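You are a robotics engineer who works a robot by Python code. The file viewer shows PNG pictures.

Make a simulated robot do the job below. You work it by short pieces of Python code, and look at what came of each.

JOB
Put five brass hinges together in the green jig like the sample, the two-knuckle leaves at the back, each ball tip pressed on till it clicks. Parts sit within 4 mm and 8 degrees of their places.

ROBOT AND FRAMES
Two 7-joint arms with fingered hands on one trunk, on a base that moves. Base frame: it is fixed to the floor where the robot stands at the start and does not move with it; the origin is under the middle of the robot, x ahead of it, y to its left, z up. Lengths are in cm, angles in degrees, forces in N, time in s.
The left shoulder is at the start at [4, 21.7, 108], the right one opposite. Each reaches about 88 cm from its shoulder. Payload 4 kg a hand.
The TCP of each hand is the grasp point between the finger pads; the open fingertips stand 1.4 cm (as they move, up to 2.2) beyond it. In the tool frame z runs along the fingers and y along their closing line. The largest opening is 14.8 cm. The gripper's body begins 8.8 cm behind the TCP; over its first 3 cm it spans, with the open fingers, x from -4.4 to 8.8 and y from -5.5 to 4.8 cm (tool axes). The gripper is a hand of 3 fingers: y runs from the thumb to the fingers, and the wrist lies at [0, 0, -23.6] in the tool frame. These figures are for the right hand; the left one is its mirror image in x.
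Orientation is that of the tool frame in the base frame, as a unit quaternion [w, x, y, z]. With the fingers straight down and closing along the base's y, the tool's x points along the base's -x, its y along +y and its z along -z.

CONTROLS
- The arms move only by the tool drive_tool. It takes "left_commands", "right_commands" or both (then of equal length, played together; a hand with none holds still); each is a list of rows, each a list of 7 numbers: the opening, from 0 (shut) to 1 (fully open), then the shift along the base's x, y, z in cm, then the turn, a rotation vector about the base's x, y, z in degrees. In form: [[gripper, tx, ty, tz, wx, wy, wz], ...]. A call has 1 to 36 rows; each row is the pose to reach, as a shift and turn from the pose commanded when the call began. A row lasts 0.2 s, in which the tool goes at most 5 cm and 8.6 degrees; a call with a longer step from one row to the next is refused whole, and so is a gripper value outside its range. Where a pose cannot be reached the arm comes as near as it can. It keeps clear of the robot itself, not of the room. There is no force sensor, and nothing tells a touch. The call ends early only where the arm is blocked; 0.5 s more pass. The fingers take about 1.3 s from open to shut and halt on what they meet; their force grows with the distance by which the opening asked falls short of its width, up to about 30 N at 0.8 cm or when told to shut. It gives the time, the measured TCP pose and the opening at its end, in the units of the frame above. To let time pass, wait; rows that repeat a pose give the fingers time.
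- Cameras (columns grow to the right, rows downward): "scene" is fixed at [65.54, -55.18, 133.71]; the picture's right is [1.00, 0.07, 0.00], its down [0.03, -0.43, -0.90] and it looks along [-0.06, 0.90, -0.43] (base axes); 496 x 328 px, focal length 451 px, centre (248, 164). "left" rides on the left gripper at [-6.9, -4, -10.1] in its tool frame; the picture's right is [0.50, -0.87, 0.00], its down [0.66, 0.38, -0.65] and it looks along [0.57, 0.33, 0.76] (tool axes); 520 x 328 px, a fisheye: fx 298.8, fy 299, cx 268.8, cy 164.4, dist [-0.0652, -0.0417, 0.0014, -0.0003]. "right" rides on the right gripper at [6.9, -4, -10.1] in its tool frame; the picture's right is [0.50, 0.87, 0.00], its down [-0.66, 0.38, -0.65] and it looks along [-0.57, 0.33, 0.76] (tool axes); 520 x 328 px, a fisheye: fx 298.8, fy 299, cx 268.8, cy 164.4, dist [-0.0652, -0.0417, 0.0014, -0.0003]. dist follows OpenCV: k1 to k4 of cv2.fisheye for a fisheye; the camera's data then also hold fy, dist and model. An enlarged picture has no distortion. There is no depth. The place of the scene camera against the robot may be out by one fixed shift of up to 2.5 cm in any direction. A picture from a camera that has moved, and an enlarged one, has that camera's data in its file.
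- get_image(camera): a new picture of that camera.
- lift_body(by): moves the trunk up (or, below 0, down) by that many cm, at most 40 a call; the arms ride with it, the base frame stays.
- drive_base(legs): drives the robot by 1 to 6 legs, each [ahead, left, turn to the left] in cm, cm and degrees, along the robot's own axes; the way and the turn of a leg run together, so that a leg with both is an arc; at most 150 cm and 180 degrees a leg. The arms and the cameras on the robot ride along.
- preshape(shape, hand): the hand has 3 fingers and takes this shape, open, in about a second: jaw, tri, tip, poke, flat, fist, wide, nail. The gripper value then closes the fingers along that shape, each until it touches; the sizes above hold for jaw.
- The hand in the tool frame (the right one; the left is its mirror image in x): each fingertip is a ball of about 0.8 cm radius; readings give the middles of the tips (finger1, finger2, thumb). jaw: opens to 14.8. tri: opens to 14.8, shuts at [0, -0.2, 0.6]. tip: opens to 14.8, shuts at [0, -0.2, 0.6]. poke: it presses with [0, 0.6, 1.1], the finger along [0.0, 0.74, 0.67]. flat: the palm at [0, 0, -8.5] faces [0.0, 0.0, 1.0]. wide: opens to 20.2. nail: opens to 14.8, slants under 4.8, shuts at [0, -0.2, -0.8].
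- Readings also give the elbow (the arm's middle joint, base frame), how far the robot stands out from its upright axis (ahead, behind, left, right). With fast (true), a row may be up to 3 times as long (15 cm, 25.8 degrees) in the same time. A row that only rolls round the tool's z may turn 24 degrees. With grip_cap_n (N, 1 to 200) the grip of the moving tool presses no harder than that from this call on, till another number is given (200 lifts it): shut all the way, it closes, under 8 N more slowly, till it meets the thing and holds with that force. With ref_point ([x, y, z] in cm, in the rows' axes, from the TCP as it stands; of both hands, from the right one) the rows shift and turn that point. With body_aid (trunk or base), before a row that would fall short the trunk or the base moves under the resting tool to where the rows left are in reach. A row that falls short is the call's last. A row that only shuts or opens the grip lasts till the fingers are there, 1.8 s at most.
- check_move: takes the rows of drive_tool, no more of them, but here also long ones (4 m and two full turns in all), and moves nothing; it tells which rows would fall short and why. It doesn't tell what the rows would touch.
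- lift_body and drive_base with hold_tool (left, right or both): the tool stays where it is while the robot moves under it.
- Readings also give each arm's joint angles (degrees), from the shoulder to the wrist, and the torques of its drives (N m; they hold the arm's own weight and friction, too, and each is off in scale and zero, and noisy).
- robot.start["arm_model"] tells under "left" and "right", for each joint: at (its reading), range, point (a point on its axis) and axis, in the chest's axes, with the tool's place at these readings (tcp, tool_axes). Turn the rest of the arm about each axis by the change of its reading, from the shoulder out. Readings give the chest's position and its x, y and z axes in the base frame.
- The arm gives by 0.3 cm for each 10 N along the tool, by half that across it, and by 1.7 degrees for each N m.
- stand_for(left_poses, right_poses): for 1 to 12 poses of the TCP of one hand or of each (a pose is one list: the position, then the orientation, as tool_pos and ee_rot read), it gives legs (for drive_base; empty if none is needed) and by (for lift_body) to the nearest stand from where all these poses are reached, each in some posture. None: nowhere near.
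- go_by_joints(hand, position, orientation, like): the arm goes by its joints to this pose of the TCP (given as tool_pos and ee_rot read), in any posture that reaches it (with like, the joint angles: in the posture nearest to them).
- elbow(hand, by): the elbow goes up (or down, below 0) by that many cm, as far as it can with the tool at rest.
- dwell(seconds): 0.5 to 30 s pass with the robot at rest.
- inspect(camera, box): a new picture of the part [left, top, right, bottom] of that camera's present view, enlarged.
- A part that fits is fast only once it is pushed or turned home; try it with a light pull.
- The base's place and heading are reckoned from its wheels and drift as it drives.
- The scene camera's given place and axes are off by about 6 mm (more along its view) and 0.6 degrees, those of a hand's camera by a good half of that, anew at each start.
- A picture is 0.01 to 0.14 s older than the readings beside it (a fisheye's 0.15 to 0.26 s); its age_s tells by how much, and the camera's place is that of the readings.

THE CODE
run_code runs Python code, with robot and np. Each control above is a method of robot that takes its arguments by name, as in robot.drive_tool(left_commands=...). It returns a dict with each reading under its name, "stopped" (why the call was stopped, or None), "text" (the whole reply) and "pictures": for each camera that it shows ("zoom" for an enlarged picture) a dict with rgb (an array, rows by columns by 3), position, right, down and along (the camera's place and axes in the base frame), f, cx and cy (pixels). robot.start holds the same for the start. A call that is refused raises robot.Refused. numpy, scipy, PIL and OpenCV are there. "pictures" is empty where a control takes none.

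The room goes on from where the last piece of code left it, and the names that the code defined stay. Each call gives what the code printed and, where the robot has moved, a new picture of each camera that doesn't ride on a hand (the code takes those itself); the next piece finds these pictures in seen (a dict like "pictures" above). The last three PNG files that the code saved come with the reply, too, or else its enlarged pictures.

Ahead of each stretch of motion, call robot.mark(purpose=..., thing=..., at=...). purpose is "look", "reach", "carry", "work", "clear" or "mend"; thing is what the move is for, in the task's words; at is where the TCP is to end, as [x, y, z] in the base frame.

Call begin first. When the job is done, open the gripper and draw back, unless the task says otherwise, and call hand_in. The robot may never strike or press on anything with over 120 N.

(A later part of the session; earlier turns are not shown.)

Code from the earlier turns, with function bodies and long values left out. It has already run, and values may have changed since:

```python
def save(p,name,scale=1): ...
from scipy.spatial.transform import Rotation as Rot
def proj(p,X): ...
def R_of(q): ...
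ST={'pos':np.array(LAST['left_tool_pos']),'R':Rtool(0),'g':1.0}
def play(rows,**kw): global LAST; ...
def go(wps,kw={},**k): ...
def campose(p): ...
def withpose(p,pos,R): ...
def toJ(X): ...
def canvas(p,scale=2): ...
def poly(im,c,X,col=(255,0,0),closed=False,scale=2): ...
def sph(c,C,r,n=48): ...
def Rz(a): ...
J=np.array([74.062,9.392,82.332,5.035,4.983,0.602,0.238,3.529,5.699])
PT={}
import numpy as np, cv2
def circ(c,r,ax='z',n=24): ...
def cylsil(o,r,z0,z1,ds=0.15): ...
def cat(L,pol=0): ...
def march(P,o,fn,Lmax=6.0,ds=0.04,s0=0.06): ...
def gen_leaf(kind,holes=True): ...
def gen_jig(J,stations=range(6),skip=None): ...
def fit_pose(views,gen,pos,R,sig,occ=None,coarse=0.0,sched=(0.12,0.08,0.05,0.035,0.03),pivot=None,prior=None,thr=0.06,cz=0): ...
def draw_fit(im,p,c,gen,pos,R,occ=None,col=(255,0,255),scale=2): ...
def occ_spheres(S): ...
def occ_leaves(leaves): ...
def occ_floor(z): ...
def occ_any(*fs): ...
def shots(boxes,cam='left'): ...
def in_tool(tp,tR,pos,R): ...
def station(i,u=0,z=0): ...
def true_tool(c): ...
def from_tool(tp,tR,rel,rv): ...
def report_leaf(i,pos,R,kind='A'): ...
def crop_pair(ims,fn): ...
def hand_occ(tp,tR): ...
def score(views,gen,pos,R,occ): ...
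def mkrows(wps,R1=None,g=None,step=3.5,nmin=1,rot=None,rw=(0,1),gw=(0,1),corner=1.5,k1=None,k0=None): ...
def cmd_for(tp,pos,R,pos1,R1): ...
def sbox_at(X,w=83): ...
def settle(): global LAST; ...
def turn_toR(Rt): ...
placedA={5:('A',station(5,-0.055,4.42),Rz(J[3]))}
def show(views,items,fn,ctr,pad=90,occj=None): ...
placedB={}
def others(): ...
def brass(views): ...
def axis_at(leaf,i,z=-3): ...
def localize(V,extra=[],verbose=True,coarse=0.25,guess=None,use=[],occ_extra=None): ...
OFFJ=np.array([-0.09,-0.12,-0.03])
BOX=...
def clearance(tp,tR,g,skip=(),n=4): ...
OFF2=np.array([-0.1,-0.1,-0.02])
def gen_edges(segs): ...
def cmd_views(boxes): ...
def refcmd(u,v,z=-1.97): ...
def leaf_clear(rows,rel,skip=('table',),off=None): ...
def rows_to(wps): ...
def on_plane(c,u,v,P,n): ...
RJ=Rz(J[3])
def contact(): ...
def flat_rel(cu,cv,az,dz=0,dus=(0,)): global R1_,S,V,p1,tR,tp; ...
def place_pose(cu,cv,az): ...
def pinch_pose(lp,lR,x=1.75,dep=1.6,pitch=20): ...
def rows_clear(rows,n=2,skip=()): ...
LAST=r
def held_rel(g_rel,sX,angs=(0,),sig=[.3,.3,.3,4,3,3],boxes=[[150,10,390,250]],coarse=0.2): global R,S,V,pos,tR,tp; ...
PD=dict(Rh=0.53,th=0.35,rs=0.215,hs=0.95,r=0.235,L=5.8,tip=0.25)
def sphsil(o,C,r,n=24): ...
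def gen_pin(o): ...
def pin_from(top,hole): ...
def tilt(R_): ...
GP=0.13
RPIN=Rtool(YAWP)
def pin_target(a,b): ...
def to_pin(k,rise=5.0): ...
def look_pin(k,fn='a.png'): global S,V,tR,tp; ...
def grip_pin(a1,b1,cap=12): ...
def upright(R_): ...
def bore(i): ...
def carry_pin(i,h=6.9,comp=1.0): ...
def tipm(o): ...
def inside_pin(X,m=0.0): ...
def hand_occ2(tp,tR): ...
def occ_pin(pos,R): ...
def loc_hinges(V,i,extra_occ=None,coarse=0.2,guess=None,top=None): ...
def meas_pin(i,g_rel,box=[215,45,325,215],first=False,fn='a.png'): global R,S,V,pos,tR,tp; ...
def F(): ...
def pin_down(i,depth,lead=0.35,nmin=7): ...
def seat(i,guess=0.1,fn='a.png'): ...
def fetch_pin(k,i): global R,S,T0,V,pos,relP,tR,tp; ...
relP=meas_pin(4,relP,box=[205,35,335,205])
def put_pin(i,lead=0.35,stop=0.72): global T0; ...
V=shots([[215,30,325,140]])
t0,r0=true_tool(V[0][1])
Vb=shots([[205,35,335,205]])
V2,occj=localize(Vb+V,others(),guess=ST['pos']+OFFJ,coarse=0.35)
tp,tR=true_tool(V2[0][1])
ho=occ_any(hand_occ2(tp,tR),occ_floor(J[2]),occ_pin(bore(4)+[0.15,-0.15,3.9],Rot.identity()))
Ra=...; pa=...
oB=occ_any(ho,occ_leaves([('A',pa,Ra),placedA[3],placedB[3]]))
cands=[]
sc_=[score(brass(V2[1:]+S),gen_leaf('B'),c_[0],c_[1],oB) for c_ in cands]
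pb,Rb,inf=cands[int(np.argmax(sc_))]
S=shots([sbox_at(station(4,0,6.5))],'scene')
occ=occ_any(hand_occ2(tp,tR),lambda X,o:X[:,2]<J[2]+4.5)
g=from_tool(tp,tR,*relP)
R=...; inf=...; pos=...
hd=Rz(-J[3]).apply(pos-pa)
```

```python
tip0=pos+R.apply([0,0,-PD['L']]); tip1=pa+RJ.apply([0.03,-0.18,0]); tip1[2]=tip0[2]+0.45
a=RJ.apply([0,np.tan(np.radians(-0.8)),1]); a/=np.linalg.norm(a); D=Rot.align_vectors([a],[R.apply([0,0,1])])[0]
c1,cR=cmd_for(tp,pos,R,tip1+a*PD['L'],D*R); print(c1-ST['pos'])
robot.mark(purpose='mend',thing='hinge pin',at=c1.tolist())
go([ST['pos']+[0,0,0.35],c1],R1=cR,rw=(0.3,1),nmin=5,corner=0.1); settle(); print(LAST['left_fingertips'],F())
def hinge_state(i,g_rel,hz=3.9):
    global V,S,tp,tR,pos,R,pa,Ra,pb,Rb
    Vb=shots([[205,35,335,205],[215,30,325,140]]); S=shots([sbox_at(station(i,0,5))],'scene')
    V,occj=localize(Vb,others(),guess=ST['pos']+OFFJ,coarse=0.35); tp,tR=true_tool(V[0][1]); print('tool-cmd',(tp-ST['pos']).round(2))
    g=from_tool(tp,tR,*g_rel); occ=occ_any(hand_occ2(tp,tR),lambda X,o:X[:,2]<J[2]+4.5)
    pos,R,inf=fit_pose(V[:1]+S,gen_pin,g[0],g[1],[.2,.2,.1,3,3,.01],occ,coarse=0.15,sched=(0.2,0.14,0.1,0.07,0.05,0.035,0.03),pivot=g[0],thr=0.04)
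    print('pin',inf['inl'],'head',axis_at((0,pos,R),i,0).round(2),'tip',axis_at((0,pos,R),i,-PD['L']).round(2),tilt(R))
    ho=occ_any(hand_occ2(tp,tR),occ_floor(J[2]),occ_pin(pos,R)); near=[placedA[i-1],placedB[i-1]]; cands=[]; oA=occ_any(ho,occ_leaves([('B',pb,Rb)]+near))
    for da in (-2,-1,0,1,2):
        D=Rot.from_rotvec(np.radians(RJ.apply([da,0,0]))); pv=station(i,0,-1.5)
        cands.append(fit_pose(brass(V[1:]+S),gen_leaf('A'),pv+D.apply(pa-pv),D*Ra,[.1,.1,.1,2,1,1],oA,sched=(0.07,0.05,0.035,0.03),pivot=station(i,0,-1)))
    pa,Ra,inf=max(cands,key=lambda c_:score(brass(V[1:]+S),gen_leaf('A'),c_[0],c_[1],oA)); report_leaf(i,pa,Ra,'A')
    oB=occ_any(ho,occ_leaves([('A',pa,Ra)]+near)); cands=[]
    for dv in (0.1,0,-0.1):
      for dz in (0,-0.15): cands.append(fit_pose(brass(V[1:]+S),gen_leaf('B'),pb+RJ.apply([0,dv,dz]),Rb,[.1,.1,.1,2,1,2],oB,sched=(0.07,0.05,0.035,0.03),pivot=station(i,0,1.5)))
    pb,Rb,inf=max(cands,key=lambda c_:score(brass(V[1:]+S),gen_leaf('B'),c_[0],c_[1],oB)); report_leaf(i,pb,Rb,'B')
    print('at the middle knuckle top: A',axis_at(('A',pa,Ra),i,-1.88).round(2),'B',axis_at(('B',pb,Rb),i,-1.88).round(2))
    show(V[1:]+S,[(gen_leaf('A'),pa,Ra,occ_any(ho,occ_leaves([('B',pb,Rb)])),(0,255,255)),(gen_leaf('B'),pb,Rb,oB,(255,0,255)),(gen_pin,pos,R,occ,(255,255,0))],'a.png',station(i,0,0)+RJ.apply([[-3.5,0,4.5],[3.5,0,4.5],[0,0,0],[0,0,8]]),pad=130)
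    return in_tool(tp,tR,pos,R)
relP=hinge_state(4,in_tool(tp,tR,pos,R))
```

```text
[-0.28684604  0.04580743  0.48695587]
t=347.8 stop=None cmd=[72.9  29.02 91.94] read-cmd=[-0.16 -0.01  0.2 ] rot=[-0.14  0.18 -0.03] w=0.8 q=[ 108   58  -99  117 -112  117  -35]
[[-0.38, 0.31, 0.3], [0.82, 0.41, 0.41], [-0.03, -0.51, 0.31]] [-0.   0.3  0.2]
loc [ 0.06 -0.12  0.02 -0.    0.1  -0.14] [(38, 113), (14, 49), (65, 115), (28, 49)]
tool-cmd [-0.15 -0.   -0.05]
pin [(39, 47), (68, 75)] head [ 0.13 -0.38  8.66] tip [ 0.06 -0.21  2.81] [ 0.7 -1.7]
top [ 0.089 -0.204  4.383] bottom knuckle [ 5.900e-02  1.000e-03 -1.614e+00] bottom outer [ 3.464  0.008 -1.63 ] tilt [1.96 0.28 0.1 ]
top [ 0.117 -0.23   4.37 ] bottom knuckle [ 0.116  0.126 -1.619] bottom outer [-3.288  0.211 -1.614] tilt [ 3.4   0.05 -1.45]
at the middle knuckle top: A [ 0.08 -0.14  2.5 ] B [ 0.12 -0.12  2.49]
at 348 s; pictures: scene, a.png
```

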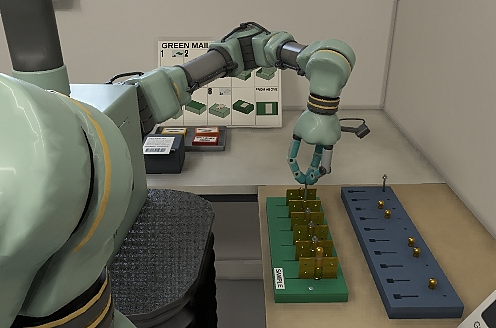

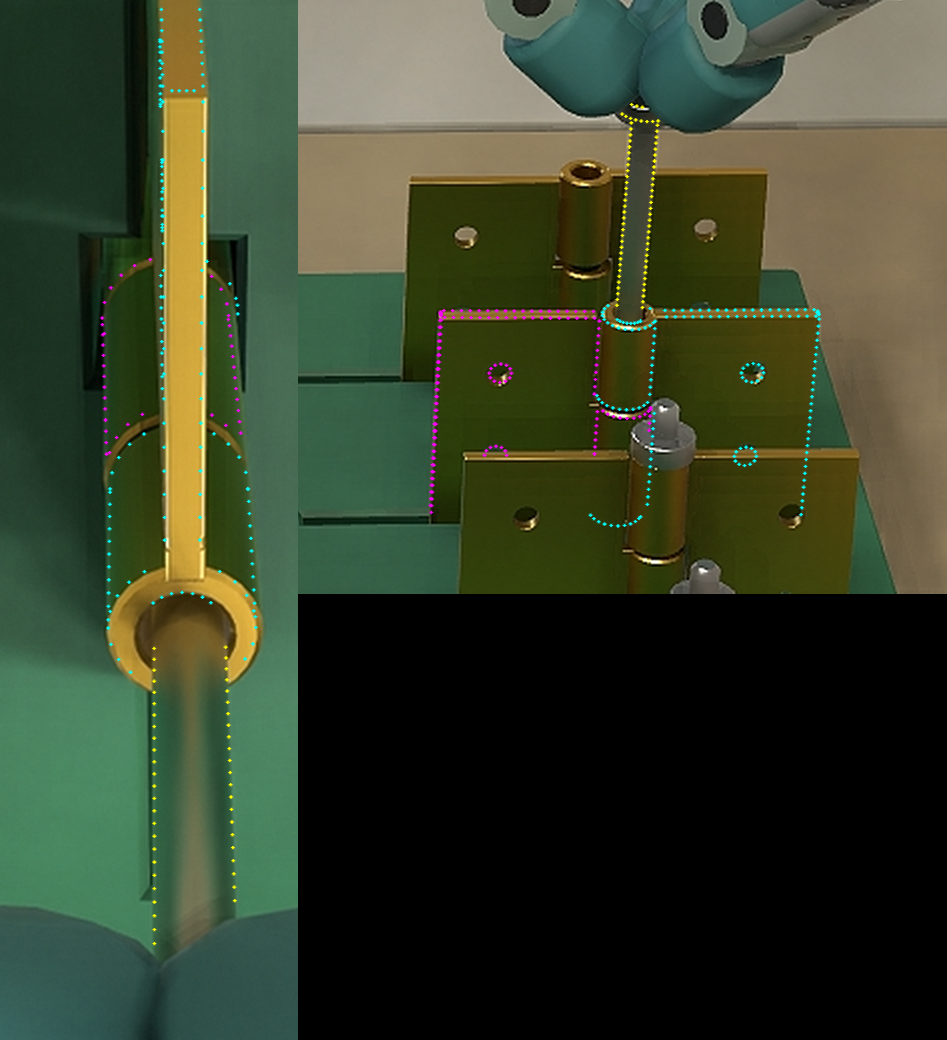

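```python
T0=LAST['left_joint torques']; robot.mark(purpose='work',thing='hinge pin',at=(ST['pos']+[0,0,-3.9]).tolist())
go([ST['pos']+RJ.apply([0,0.12,-1.1])],nmin=4); f=F(); print(f)
if np.linalg.norm(f)<2.5:
    D=upright(R); go([ST['pos']+RJ.apply([-0.04,0.2,-1.3]),ST['pos']+RJ.apply([-0.05,0.22,-2.15])],R1=D*ST['R'],rw=(0,0.6),nmin=6,corner=0.3); f=F(); print(f)
    if np.linalg.norm(f)<2.5:
        go([ST['pos']+[0,0,-0.6]],nmin=3); f=F(); print(f)
        robot.mark(purpose='clear',thing='hinge pin',at=(ST['pos']+[0,0,3]).tolist())
        play([[GP,0,0,0,0,0,0]]); seat(4); BOX['k4']=([-0.52,4*J[4]-0.52,0],[0.52,4*J[4]+0.52,5.45])
```

```text
t=349.4 stop=None cmd=[72.89 29.14 90.84] read-cmd=[-0.27  0.01 -0.06] rot=[-0.17  0.29 -0.03] w=0.8 q=[ 107   58  -99  117 -112  115  -35]
[-0.4 -0.1  1.2]
t=350.8 stop=None cmd=[72.82 29.35 88.69] read-cmd=[-0.28  0.07  0.29] rot=[-0.09  0.06  0.06] w=0.8 q=[ 104   60  -99  119 -113  111  -33]
[-0.3  0.1  0.8]
t=351.7 stop=None cmd=[72.82 29.35 88.09] read-cmd=[-0.3  -0.02  0.  ] rot=[-0.09  0.06  0.06] w=0.8 q=[ 103   60  -99  119 -114  110  -33]
[-0.4  0.3  1.4]
t=352.9 stop=None cmd=[72.82 29.35 88.09] read-cmd=[-0.3  -0.05  0.01] rot=[-0.09  0.06  0.06] w=1.87 q=[ 103   60  -99  119 -114  110  -33]
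head over knuckle [ 0.02 -0.    0.04] [0.27 0.22 0.2 ] [(53, 85)]
at 353 s; pictures: scene, a.png
```

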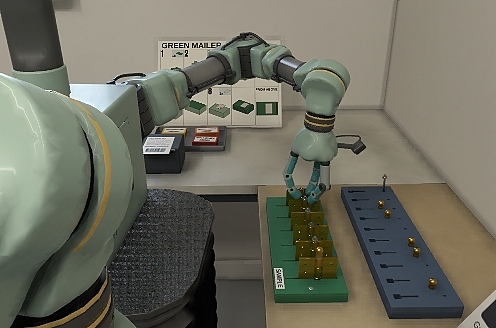

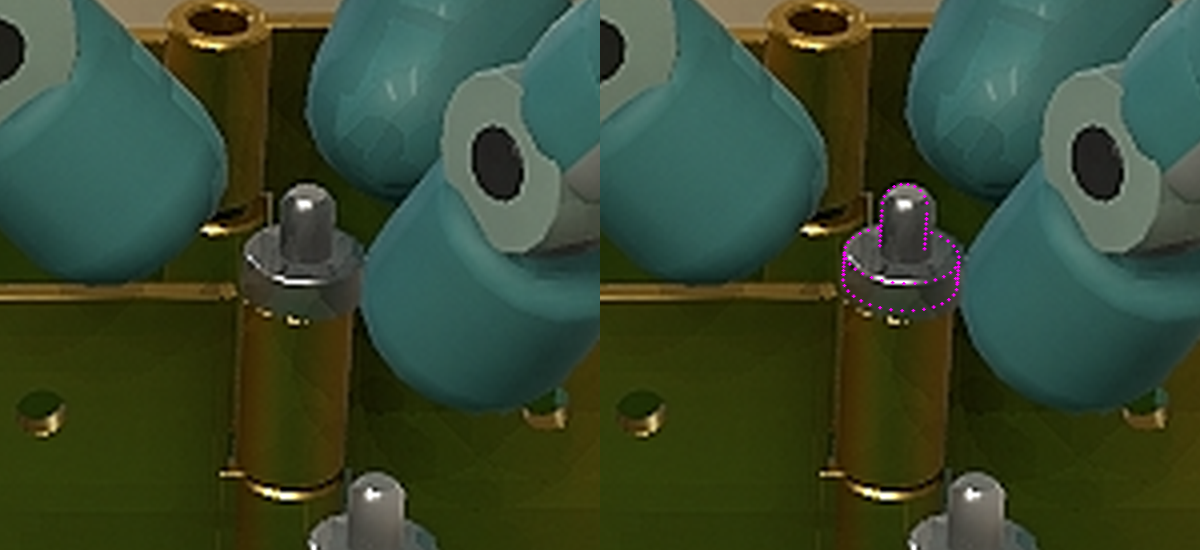

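```python
def pin_target(a,b):
    foot=a+b.apply([0,0,-5.6]); X=a*0.6+foot*0.4; X[2]=a[2]+0.45; return X
fetch_pin(4,5)
pa,Ra=placedA[5][1:]; pb,Rb=placedB[5][1:]
import shutil; shutil.copy('a.png','c.png')
relP=hinge_state(5,relP)
```

```text
t=355.6 stop=None cmd=[91.79 41.7  88.93] read-cmd=[-0.45 -0.16  0.12] rot=[-0.4   0.11 -0.04] w=1.98 q=[ 102   47 -105   64 -114  107  -73]
pin in hand view [20.33 30.59  4.14] [-1.6  0.4] [-0.05 -0.06  0.04 -0.48  0.54 -0.  ] [(86, 133)]
t=358.5 stop=None cmd=[91.74 41.65 86.76] read-cmd=[-0.41  0.09  0.01] rot=[-0.29  0.15 -0.04] w=0.83 q=[ 100   47 -104   65 -114  105  -72]
[[-0.98, 0.64, 0.49], [0.79, 0.47, 0.53], [0.01, -1.13, 0.51]] 0.86
[20.4  30.57  4.17] [-0.6  1.8] [(59, 87), (65, 71)] (array([-0.012, -0.01 , -0.398]), array([ -1.64,  -0.3 , -34.98]))
t=362.4 stop=None cmd=[71.84 34.33 93.82] read-cmd=[-0.26  0.09  0.16] rot=[-0.27  0.16 -0.  ] w=0.91 q=[ 115   67 -101  121 -116  119  -42]
[[-0.99, 0.55, 0.5], [0.97, 0.49, 0.63], [0.01, -1.13, 0.51]]
A by scene [-0.   -0.   -0.    0.03  0.09 -0.08] [(132, 152)]
loc [ 0.12 -0.05  0.11 -0.09 -0.02  0.02] [(30, 60), (70, 111)]
tool-cmd [-0.21 -0.07 -0.14]
[0.3  0.3  0.3  0.29 0.55] [(101, 135), (105, 125)] head [-0.01  0.09  6.84] tip [ 0.09 -0.04  0.99] axis at mouth [ 0.11 -0.06] tilt [-1.   1.3]
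(array([ 0.098, -0.031, -0.251]), array([ -3.32,  -1.32, -34.94]))
loc [-0.14 -0.24 -0.21  0.   -0.    0.04] [(25, 61), (18, 41), (23, 63), (10, 43)]
tool-cmd [0.05 0.12 0.18]
pin [(116, 135), (9, 99)] head [ 0.19  0.27 11.57] tip [0.21 0.12 5.72] [-0.2  1.4]
top [-0.035  0.181  4.335] bottom knuckle [-0.048  0.05  -1.664] bottom outer [ 3.357  0.013 -1.671] tilt [-1.24  0.12 -0.62]
top [ 0.011 -0.073  4.326] bottom knuckle [ 0.016 -0.016 -1.673] bottom outer [-3.389 -0.084 -1.676] tilt [ 0.55 -0.05  1.15]
at the middle knuckle top: A [-0.04  0.14  2.46] B [ 0.01 -0.06  2.45]
at 363 s; pictures: scene, b.png, c.png, a.png
```

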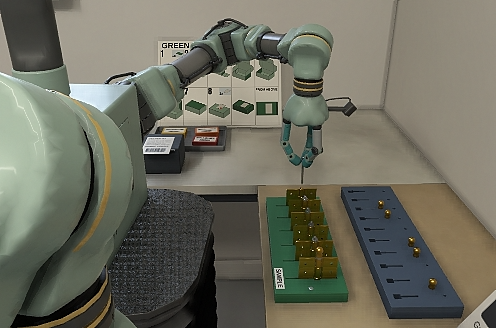

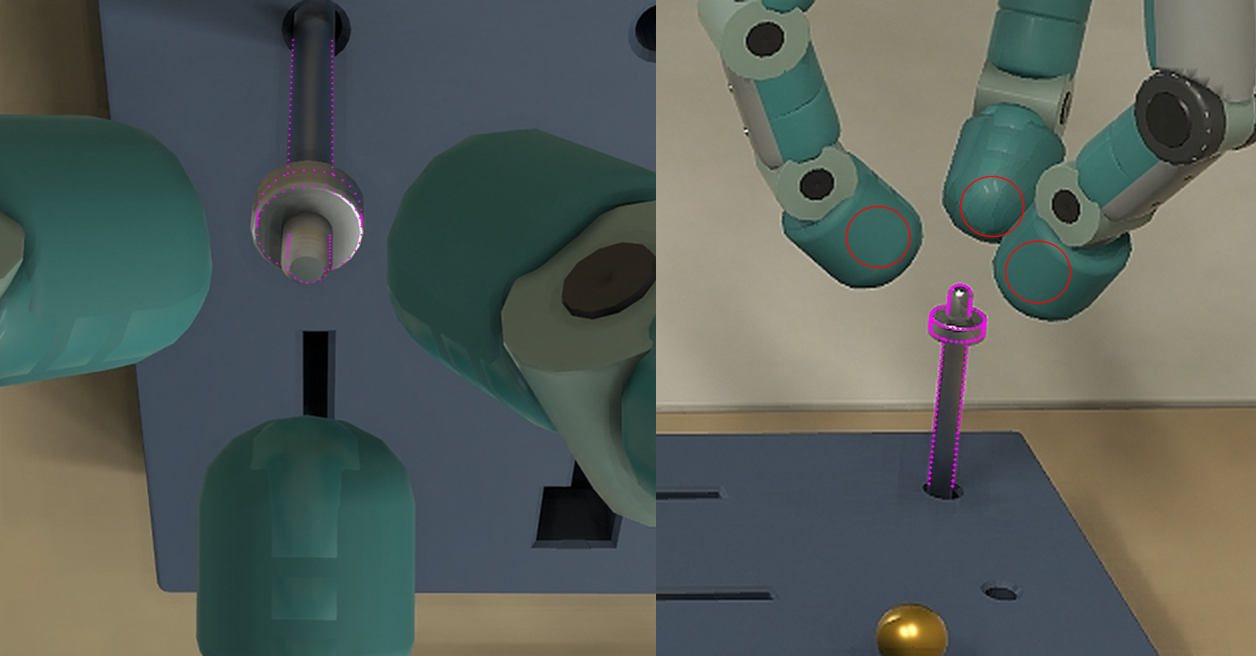

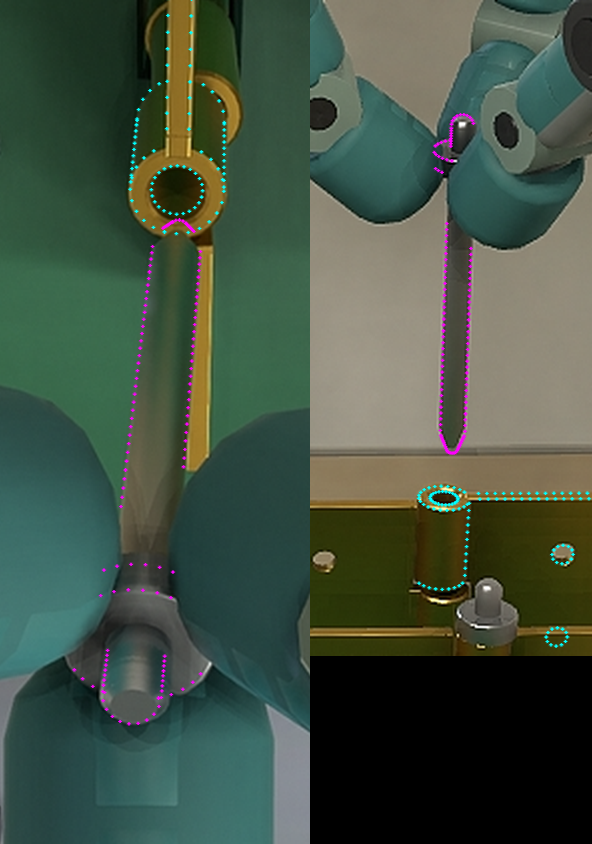

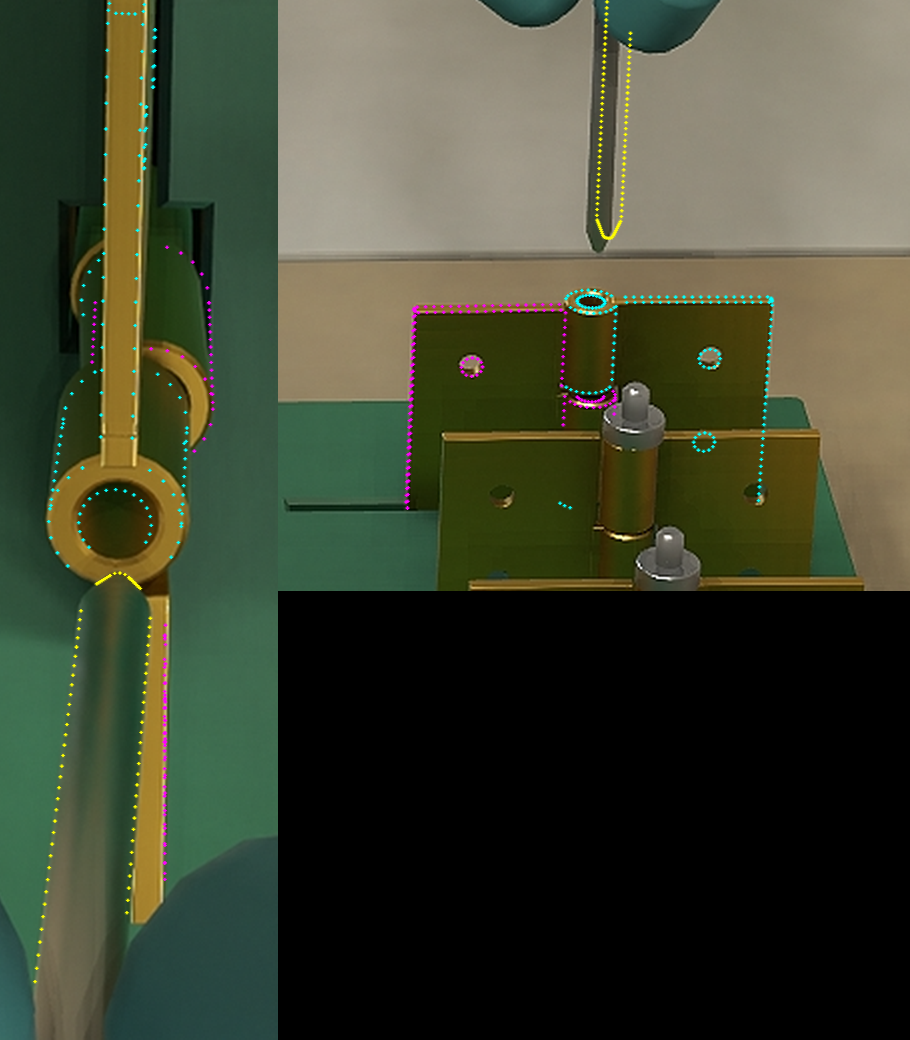

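```python
relP=meas_pin(5,(np.array([0.098,-0.031,-0.251]),np.array([-3.32,-1.32,-34.94])))
B0=bore(5); D=upright(R)
def cp(d,du=0,dv=0): return cmd_for(tp,pos,R,B0+RJ.apply([du,dv,PD['L']-d]),D*R)[0]
cR=D*ST['R']; W=[cp(-0.35,0,-0.03),cp(0.55,0,-0.03),cp(1.3,0.02,-0.18),cp(2.6,0.02,-0.18),cp(3.7,0,-0.09),cp(4.9,0,-0.08)]
robot.mark(purpose='carry',thing='hinge pin',at=W[-1].tolist()); T0=LAST['left_joint torques']
go(W[:3],R1=cR,rw=(0,0.35),nmin=8,corner=0.15,k0=4,k1=2.5); f=F(); print(f)
if np.linalg.norm(f)<2.5:
    go(W[3:4],nmin=4); f=F(); print(f)
    if np.linalg.norm(f)<2.5:
        go(W[4:],nmin=6,corner=0.3); f=F(); print(f)
        if np.linalg.norm(f)<3:
            robot.mark(purpose='clear',thing='hinge pin',at=(ST['pos']+[0,0,3]).tolist())
            play([[GP,0,0,0,0,0,0]]); seat(5); BOX['k5']=([-0.52,5*J[4]-0.52,0],[0.52,5*J[4]+0.52,5.45])
```

```text
loc [ 0.13 -0.05  0.1  -0.09 -0.01  0.02] [(29, 60), (68, 107)]
tool-cmd [-0.22 -0.07 -0.13]
[0.54] [(92, 140), (106, 124)] head [0.01 0.09 6.91] tip [ 0.07 -0.04  1.06] axis at mouth [ 0.08 -0.06] tilt [-0.6  1.3]
t=364.7 stop=None cmd=[71.88 34.06 91.46] read-cmd=[-0.33  0.    0.09] rot=[-0.37  0.21 -0.1 ] w=0.86 q=[ 111   66 -102  122 -118  117  -39]
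[-0.  -0.   0.4]
t=365.9 stop=None cmd=[71.88 34.06 90.16] read-cmd=[-0.36 -0.04  0.08] rot=[-0.37  0.21 -0.1 ] w=0.94 q=[ 110   66 -102  122 -119  115  -38]
[-0.3  0.2  0.7]
t=367.3 stop=None cmd=[71.85 34.15 87.86] read-cmd=[-0.1   0.08  0.06] rot=[-0.34  0.1  -0.14] w=0.78 q=[ 106   67 -102  123 -120  112  -36]
[ 0.2 -0.4  1.7]
t=368.9 stop=None cmd=[71.85 34.15 87.86] read-cmd=[-0.12  0.08  0.06] rot=[-0.49  0.18 -0.14] w=1.75 q=[ 106   67 -102  123 -120  112  -36]
head over knuckle [ 0.02 -0.    0.04] [0.29 0.19 0.19] [(44, 60)]
at 369 s; pictures: scene, a.png
```

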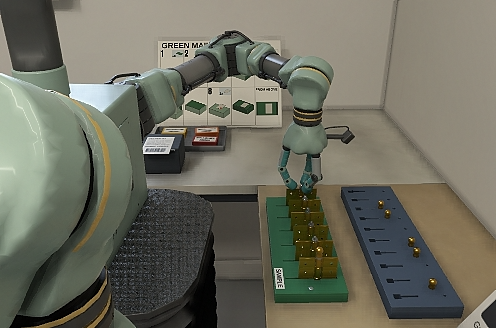

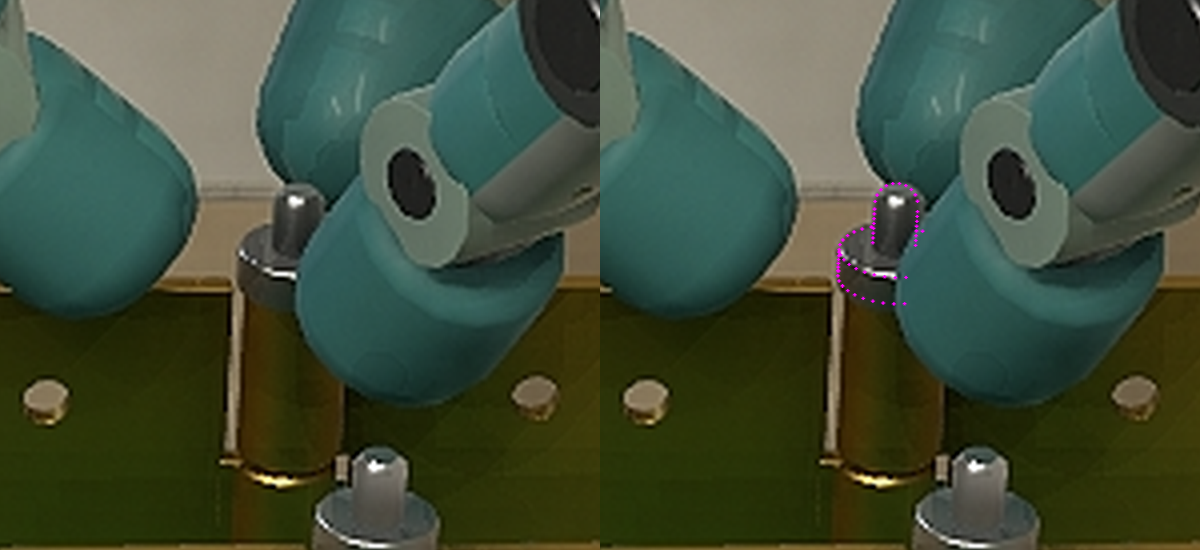

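```python
Z=shots([sbox_at(station(0,0,5.6),w=83),sbox_at(PT['b0'],w=83),sbox_at(PT['b1']*0.5+PT['b2']*0.5,w=83),sbox_at(PT['b3']*0.5+PT['b4']*0.5,w=83)],'scene')
ims=[canvas(p,4)[350:950,740:1240] for p,c in Z]
crop_pair(ims[:2],'a.png'); crop_pair([canvas(p,3)[170:800,500:1000] for p,c in Z[2:]],'b.png')
```

```text
at 369 s; pictures: a.png, b.png
```

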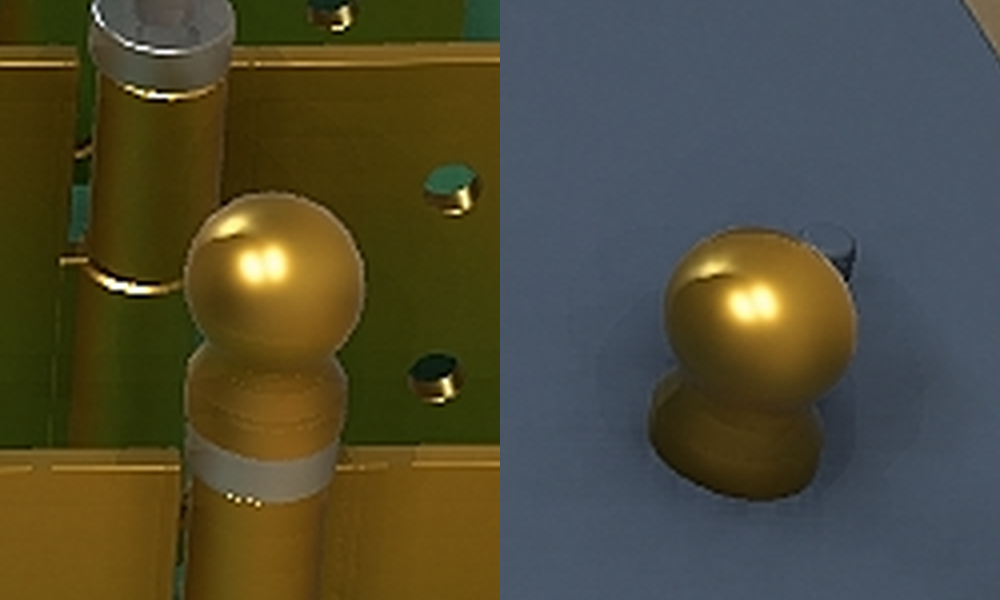

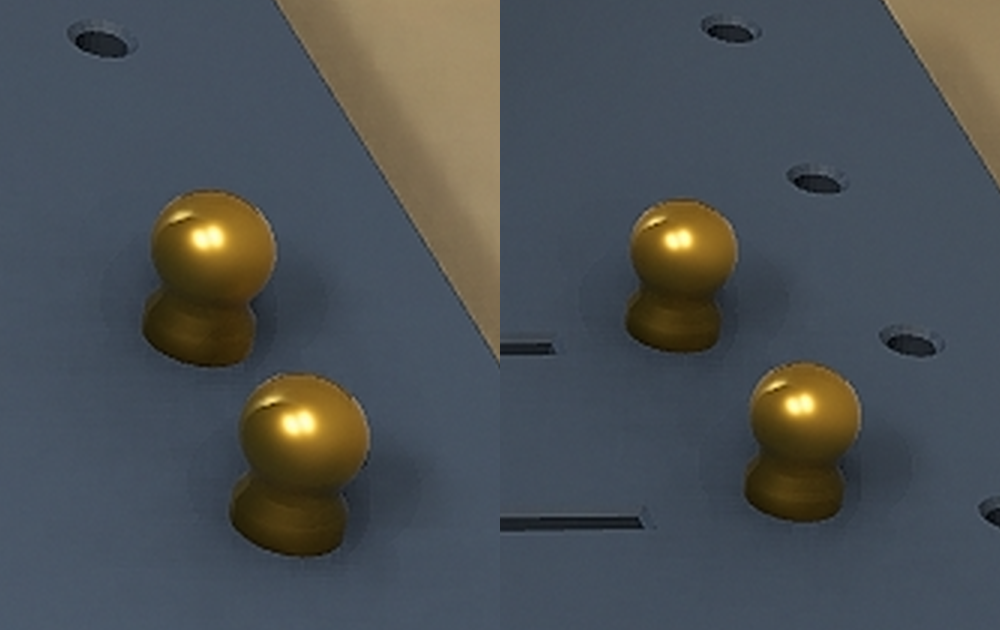

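```python
BD=dict(Rb=0.6,hc=1.25,Rs=0.54,hk=0.28,rn=0.36,hn=0.72)
def inside_ball(X,m=0.0):
    D=BD; rr=np.hypot(X[...,0],X[...,1]); z=X[...,2]
    prof=np.interp(z,[0,D['hk'],D['hn'],D['hc']],[D['Rs'],D['Rs'],D['rn'],D['rn']])
    return (np.hypot(rr,z-D['hc'])<D['Rb']+m)|((z>-m)&(z<D['hc'])&(rr<prof+m))
def gen_ball(o):
    D=BD; L=[sphsil(o,[0,0,D['hc']],D['Rb'],60),circ([0,0,0.02],D['Rs'],n=48)]+cylsil(o,D['Rs'],0.0,D['hk'],0.04)
    P,T,pol=cat(L); k=~march(P,o,lambda X:inside_ball(X,-0.02),s0=0.04,ds=0.03,Lmax=3)
    k&=~march(P,2*P[:,:]-o if False else o,lambda X:np.zeros(X.shape[:2],bool),Lmax=0.1)
    d=P-o; d/=np.linalg.norm(d,axis=1)[:,None]; behind=inside_ball(P[:,None]+d[:,None]*np.arange(0.1,2,0.04)[None,:,None],-0.04).any(1)
    k&=~(behind&(P[:,2]>0.5))
    return P[k],T[k],pol[k]
none=lambda X,o:np.zeros(len(X),bool)
def fit_dims(view,X0):
    best=[]
    for Rb_ in (0.58,0.6,0.62,0.64):
      for hc in (1.15,1.2,1.25,1.3,1.35):
        for Rs in (0.52,0.55,0.58):
            BD.update(Rb=Rb_,hc=hc,Rs=Rs); c_=fit_pose(brass([view]),gen_ball,X0,Rot.identity(),[.2,.2,.005,.01,.01,.01],none,sched=(0.1,0.05,0.03))
            best.append((round(score(brass([view]),gen_ball,c_[0],c_[1],none),3),Rb_,hc,Rs,toJ(c_[0]).round(2).tolist()))
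    return sorted(best,reverse=True)[:4]
X0=PT['b0'].copy(); X0[2]=J[2]+0.5; print(fit_dims(Z[1],X0))
X0=PT['b1'].copy(); X0[2]=J[2]+0.5; print(fit_dims(Z[2],X0))
```

```text
[(np.float64(0.362), 0.62, 1.25, 0.55, [19.13, -3.44, 0.5]), (np.float64(0.361), 0.64, 1.2, 0.55, [19.14, -3.41, 0.5]), (np.float64(0.361), 0.62, 1.2, 0.55, [19.15, -3.4, 0.5]), (np.float64(0.36), 0.62, 1.2, 0.58, [19.16, -3.38, 0.5])]
[(np.float64(0.372), 0.64, 1.2, 0.55, [19.5, 5.4, 0.5]), (np.float64(0.372), 0.62, 1.2, 0.58, [19.51, 5.42, 0.5]), (np.float64(0.372), 0.62, 1.2, 0.55, [19.5, 5.41, 0.5]), (np.float64(0.372), 0.6, 1.2, 0.55, [19.51, 5.42, 0.5])]
at 369 s; pictures: none, as the robot has not moved
```

```python
BD.update(Rb=0.62,hc=1.22,Rs=0.55); BALL={}; I3=Rot.identity()
for k,z in zip(range(5),(1,2,2,3,3)):
    X0=PT[f'b{k}'].copy(); X0[2]=J[2]+0.5
    a,b,inf=fit_pose(brass([Z[z]]),gen_ball,X0,I3,[.2,.2,.005,.01,.01,.01],none,sched=(0.1,0.05,0.03)); BALL[k]=a; print(k,toJ(a).round(2),inf['inl'])
a,b,inf=fit_pose(brass([Z[0]]),gen_ball,station(0,0,4.75),I3,[.2,.005,.2,.01,.01,.01],none,sched=(0.1,0.05,0.03)); print('sample',toJ(a).round(3),inf['inl'])
show([Z[0]],[(gen_ball,a,b,none,(255,0,255))],'b.png',a+np.array([[0,0,0],[0,0,2]]))
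GB=0.14
def ball_target(a): return a+[0,0,BD['hc']-0.12+0.55]
def to_ball(k,R1=RPIN,zt=8.9):
    T=ball_target(BALL[k]); H=T+[0,0,2.0]-OFF2; P0=ST['pos'].copy(); zt=max(J[2]+zt,P0[2]+2.6)
    robot.mark(purpose='reach',thing='ball tip',at=T.tolist())
    return mkrows([[P0[0],P0[1],zt],[H[0],H[1],zt],H],rot=turn_toR(R1),g=GB,gw=(0.4,0.8),rw=(0.3,0.9),corner=[1.8,3.5],step=3.5)
rows=to_ball(4); print([clearance(ST['pos']+OFF2+r_[1:4],Rot.from_rotvec(np.radians(r_[4:]))*ST['R'],r_[0],n=1)[0] for r_ in rows])
play(rows); settle()
def look_ball(k,fn='a.png'):
    global V,S,tp,tR
    V=cmd_views([[205,85,335,215]]); tp,tR=true_tool(V[0][1]); a=BALL[k]; occ=hand_occ2(tp,tR)
    S=shots([sbox_at(a+[0,0,2])],'scene')
    a1,b1,inf=fit_pose(brass(V),gen_ball,a,I3,[.3,.3,.02,.01,.01,.01],occ,coarse=0.35,sched=(0.08,0.05,0.03,0.03),pivot=a)
    print('ball in hand view',toJ(a1).round(2),inf['x'].round(2),inf['inl'])
    im=canvas(V[0][0]); draw_fit(im,*V[0],gen_ball,a1,b1,occ); im2=canvas(S[0][0]); draw_fit(im2,*S[0],gen_ball,a,I3,occ)
    for w in tp+tR.apply(LAST['left_fingertips']): poly(im2,S[0][1],sph(S[0][1],w,0.6),closed=True)
    crop_pair([cv2.resize(im,(656,656),interpolation=cv2.INTER_AREA),im2[:,200:800]],fn); return a1
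a1=look_ball(4)
```

```text
0 [19.14 -3.41  0.5 ] [(88, 89)]
1 [19.49  5.39  0.5 ] [(90, 90)]
2 [19.67  8.73  0.5 ] [(90, 90)]
3 [17.99 18.95  0.5 ] [(90, 90)]
4 [17.61 22.85  0.5 ] [(90, 90)]
sample [ 2.20e-02 -2.00e-03  4.78e+00] [(76, 89)]
[('k5', 0.12), ('k5', 1.1), ('k5', 2.07), ('h5', 3.14), ('h5', 4.44), ('ball4', 6.16), ('ball4', 4.99), ('ball4', 3.37), ('ball4', 1.56), ('ball4', 0.83), ('ball4', 0.73)]
t=371.5 stop=None cmd=[89.64 33.69 86.33] read-cmd=[-0.17 -0.02  0.01] rot=[-0.11 -0.03 -0.04] w=2.09 q=[  99   46 -101   80 -116  104  -55]
ball in hand view [17.5  22.67  0.51] [-0.1  -0.18  0.01  0.   -0.   -0.  ] [(44, 76)]
at 372 s; pictures: scene, b.png, a.png
```

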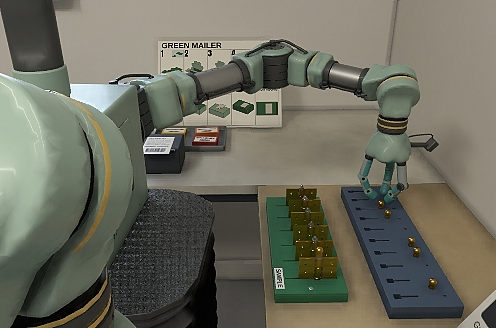

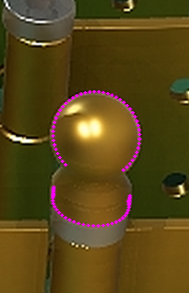

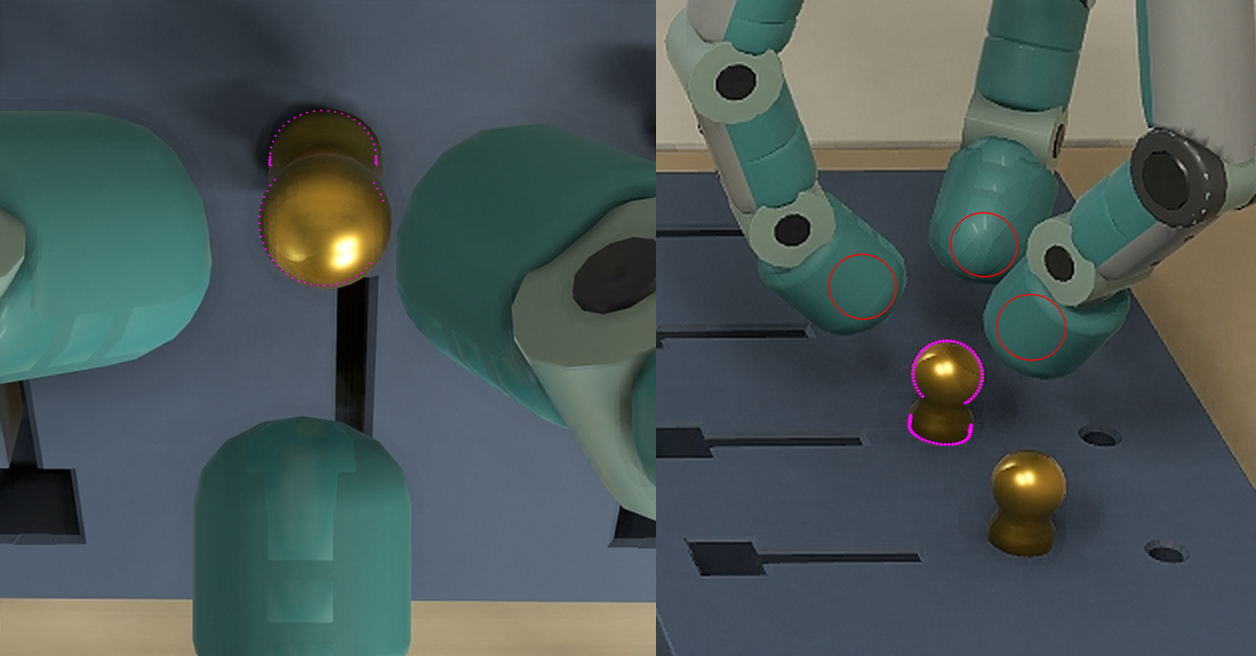

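```python
def grip_ball(a1,cap=7):
    T=ball_target(a1)-OFF2
    rows=mkrows([T+[0,0,0.9],T],nmin=5,corner=0.5); rows.append([0]+rows[-1][1:])
    play(rows,grip_cap_n=cap); settle(); print(LAST['left_fingertips'],LAST['left_grip_width'])
grip_ball(a1+RJ.apply([0.04,0,0]))
V=cmd_views([[225,120,315,210]]); tp,tR=true_tool(V[0][1]); S=shots([sbox_at(a1+[0,0,1])],'scene')
crop_pair([cv2.resize(canvas(V[0][0]),(656,656),interpolation=cv2.INTER_AREA),canvas(S[0][0],4)[330:986,660:1320]],'a.png')
```

```text
t=374.6 stop=None cmd=[89.59 33.51 84.34] read-cmd=[-0.21 -0.12 -0.01] rot=[-0.11 -0.03 -0.04] w=1.15 q=[  96   46 -101   81 -116  102  -53]
[[-0.96, 0.46, 0.62], [1.11, 0.6, 0.53], [0.02, -1.32, 0.5]] 1.14
at 375 s; pictures: scene, a.png
```

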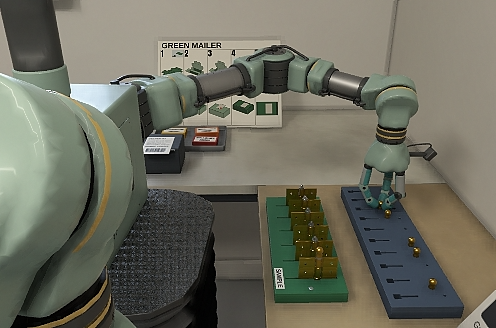

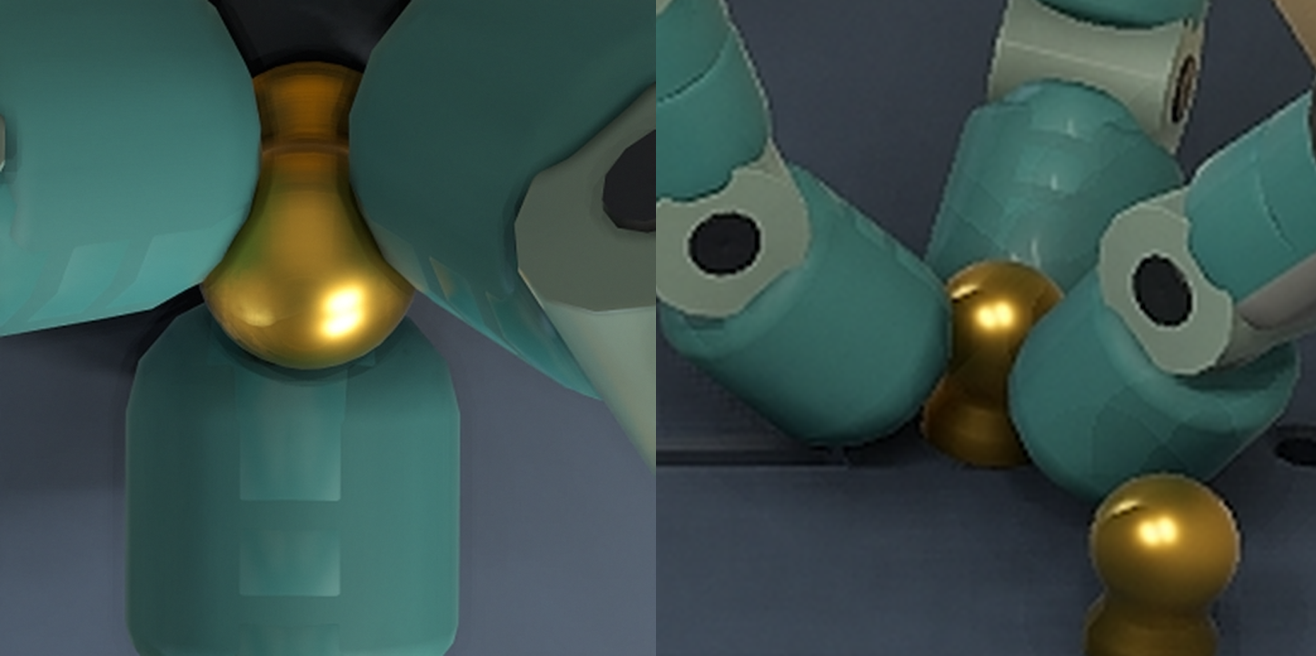

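```python
occ=hand_occ(tp,tR)
pos,R,inf=fit_pose(brass(V),gen_ball,a1,I3,[.2,.2,.03,1,1,.01],occ,coarse=0.1,sched=(0.08,0.05,0.03,0.02),pivot=a1+[0,0,1.2]); relB=in_tool(tp,tR,pos,R); print(toJ(pos).round(2),tilt(R),inf['inl'],relB)
show(V,[(gen_ball,pos,R,occ,(255,0,255))],'b.png',pos+np.array([[0,0,0],[0,0,2]]),pad=250)
STUD={i:bore(i) for i in range(1,6)}
for i in STUD: STUD[i][2]=J[2]+4.45
def carry_ball(i,h=1.95):
    X=STUD[i]+[0,0,h]; H=X+(tp-pos)-OFFJ; P0=ST['pos'].copy(); zt=H[2]+1.2
    robot.mark(purpose='carry',thing='ball tip',at=(H-[0,0,h-0.33]).tolist())
    return mkrows([[P0[0],P0[1],zt],[H[0],H[1],zt],H],corner=[3.5,1.2],step=3.0,k0=4.0)
del BOX['ball4']; rows=carry_ball(5); print(np.round(rows,1)[:,1:4].tolist())
play(rows,grip_cap_n=14); settle(); T0=LAST['left_joint torques']; print(LAST['left_fingertips'])
V=shots([[215,80,325,210]]); S=shots([sbox_at(station(5,0,6))],'scene')
crop_pair([cv2.resize(canvas(V[0][0]),(656,656),interpolation=cv2.INTER_AREA),canvas(S[0][0],4)[330:986,660:1320]],'a.png')
```

```text
[17.34 22.62  0.51] [-0.3  0. ] [(21, 38)] (array([-0.202,  0.063, -1.643]), array([ 2.000e-02, -2.500e-01, -3.504e+01]))
[[0.0, 0.0, 0.1], [0.0, 0.0, 1.0], [0.0, 0.0, 2.9], [-0.4, 0.0, 5.5], [-2.5, 0.1, 7.0], [-5.3, 0.3, 7.1], [-8.1, 0.4, 7.1], [-10.8, 0.5, 7.1], [-13.6, 0.7, 7.1], [-16.0, 0.8, 7.1], [-17.5, 0.9, 6.7], [-17.6, 0.9, 6.0], [-17.6, 0.9, 5.9]]
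t=378.0 stop=None cmd=[72.03 34.39 90.24] read-cmd=[-0.28 -0.01  0.11] rot=[-0.11 -0.03 -0.04] w=1.11 q=[ 108   69 -100  122 -118  113  -39]
[[-0.96, 0.47, 0.55], [1.02, 0.49, 0.39], [0.03, -1.17, 0.46]]
at 378 s; pictures: scene, b.png, a.png
```

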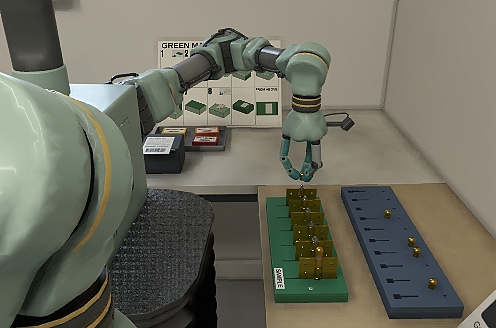

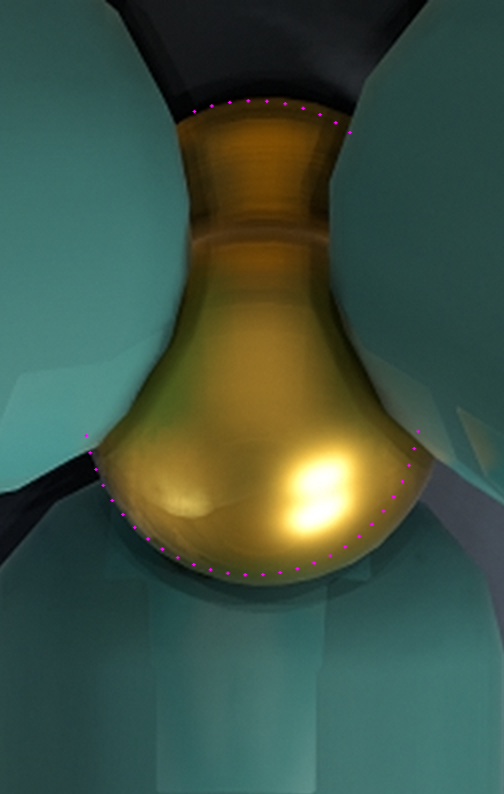

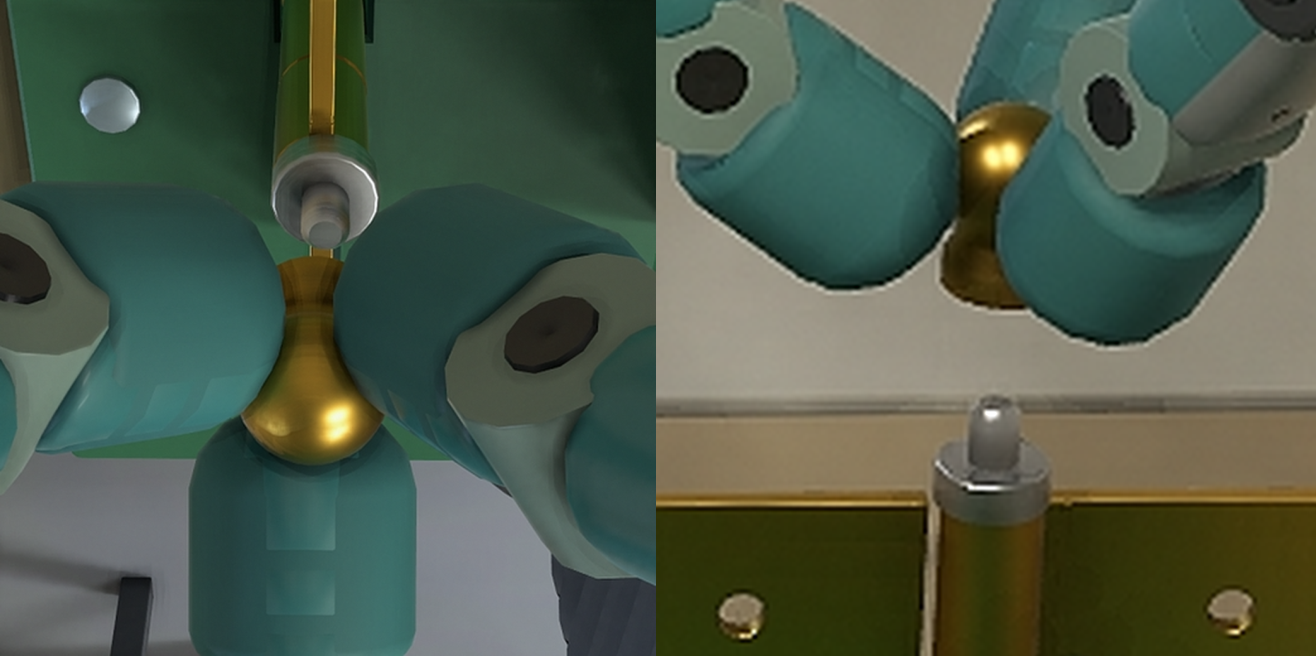

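```python
PD.update(Rh=0.54,th=0.34,rs=0.21,hs=1.0); BD.update(Rb=0.63)
def gen_head(o):
    D=PD; L=cylsil(o,D['Rh'],0.0,D['th'],0.04)+cylsil(o,D['rs'],D['th'],D['hs']-0.15,0.04)+[circ([0,0,0.02],D['Rh'],n=48),circ([0,0,D['th']-0.02],D['Rh'],n=48),circ([0,0,D['hs']],0.13,n=16)]
    P,T,pol=cat(L); k=~march(P,o,lambda X:inside_pin(X,-0.025),s0=0.04,ds=0.03,Lmax=3)
    return P[k],T[k],pol[k]
def occ_ball(pos,R): return occ_spheres(np.array([[*(pos+R.apply([0,0,1.22])),0.68],[*(pos+R.apply([0,0,0.3])),0.62]]))
def meas_ball(i,g_rel,fn='a.png',new=True):
    global V,S,tp,tR,pos,R,hp
    if new: V=shots([[215,80,325,210]]); S=shots([sbox_at(station(i,0,6))],'scene')
    t0,tR=true_tool(V[0][1]); t1=ST['pos']+OFFJ; g=from_tool(t1,tR,*g_rel)
    V=[(p,withpose(c,c['position']+t1-t0,campose(c)[1])) for p,c in V]
    occ=occ_any(hand_occ(t1,tR),occ_ball(*g))
    hp,_,inf=fit_pose(S,gen_head,STUD[i],I3,[.2,.005,.15,.01,.01,.01],occ,coarse=0.15,cz=0.15,sched=(0.06,0.04,0.03,0.02)); print('head by scene',axis_at((0,hp,I3),i,0).round(2),inf['inl'],end=' ')
    h2,_,inf=fit_pose(V,gen_head,hp,I3,[.3,.3,.03,.01,.01,.01],occ,coarse=0.3,sched=(0.06,0.04,0.03,0.02)); print('hand',inf['x'][:3].round(2),inf['inl'])
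    V=[(p,withpose(c,c['position']+hp-h2,campose(c)[1])) for p,c in V]; tp=t1+hp-h2; g=from_tool(tp,tR,*g_rel); occ=hand_occ(tp,tR)
    W=brass(V+S); cands=[fit_pose(W,gen_ball,g[0]+RJ.apply([du,0,0]),g[1],[.2,.2,.2,2.5,2.5,.01],occ,coarse=0.15,cz=0.15,sched=(0.08,0.05,0.03,0.02),pivot=g[0]+[0,0,1.2]) for du in (-0.15,0.15)]
    pos,R,inf=max(cands,key=lambda c_:score(W,gen_ball,c_[0],c_[1],occ)); rel_=in_tool(tp,tR,pos,R)
    print('base - head',Rz(-J[3]).apply(pos-hp).round(2),'tilt',tilt(R),inf['inl'],rel_[0])
    ims=[]
    for (p,c),sc_ in ((V[0],2),(S[0],5)):
        im=canvas(p,sc_); draw_fit(im,p,c,gen_ball,pos,R,occ,scale=sc_); draw_fit(im,p,c,gen_head,hp,I3,occ_any(occ,occ_ball(pos,R)),(0,255,255),scale=sc_)
        u,v=(proj(c,(pos+hp)/2+[0,0,0.9])[0]*sc_).astype(int); ims.append(im[max(v-400,0):v+400,max(u-280,0):u+280])
    crop_pair(ims,fn); return rel_
relB=meas_ball(5,relB,new=False)
```

```text
head by scene [-0.01  0.    4.42] [(102, 126)] hand [ 0.04 -0.12 -0.  ] [(86, 132)]
base - head [0.02 0.12 2.18] tilt [-0.8 -1.4] [(30, 34), (38, 39)] [-0.122  0.012 -1.446]
at 378 s; pictures: a.png
```

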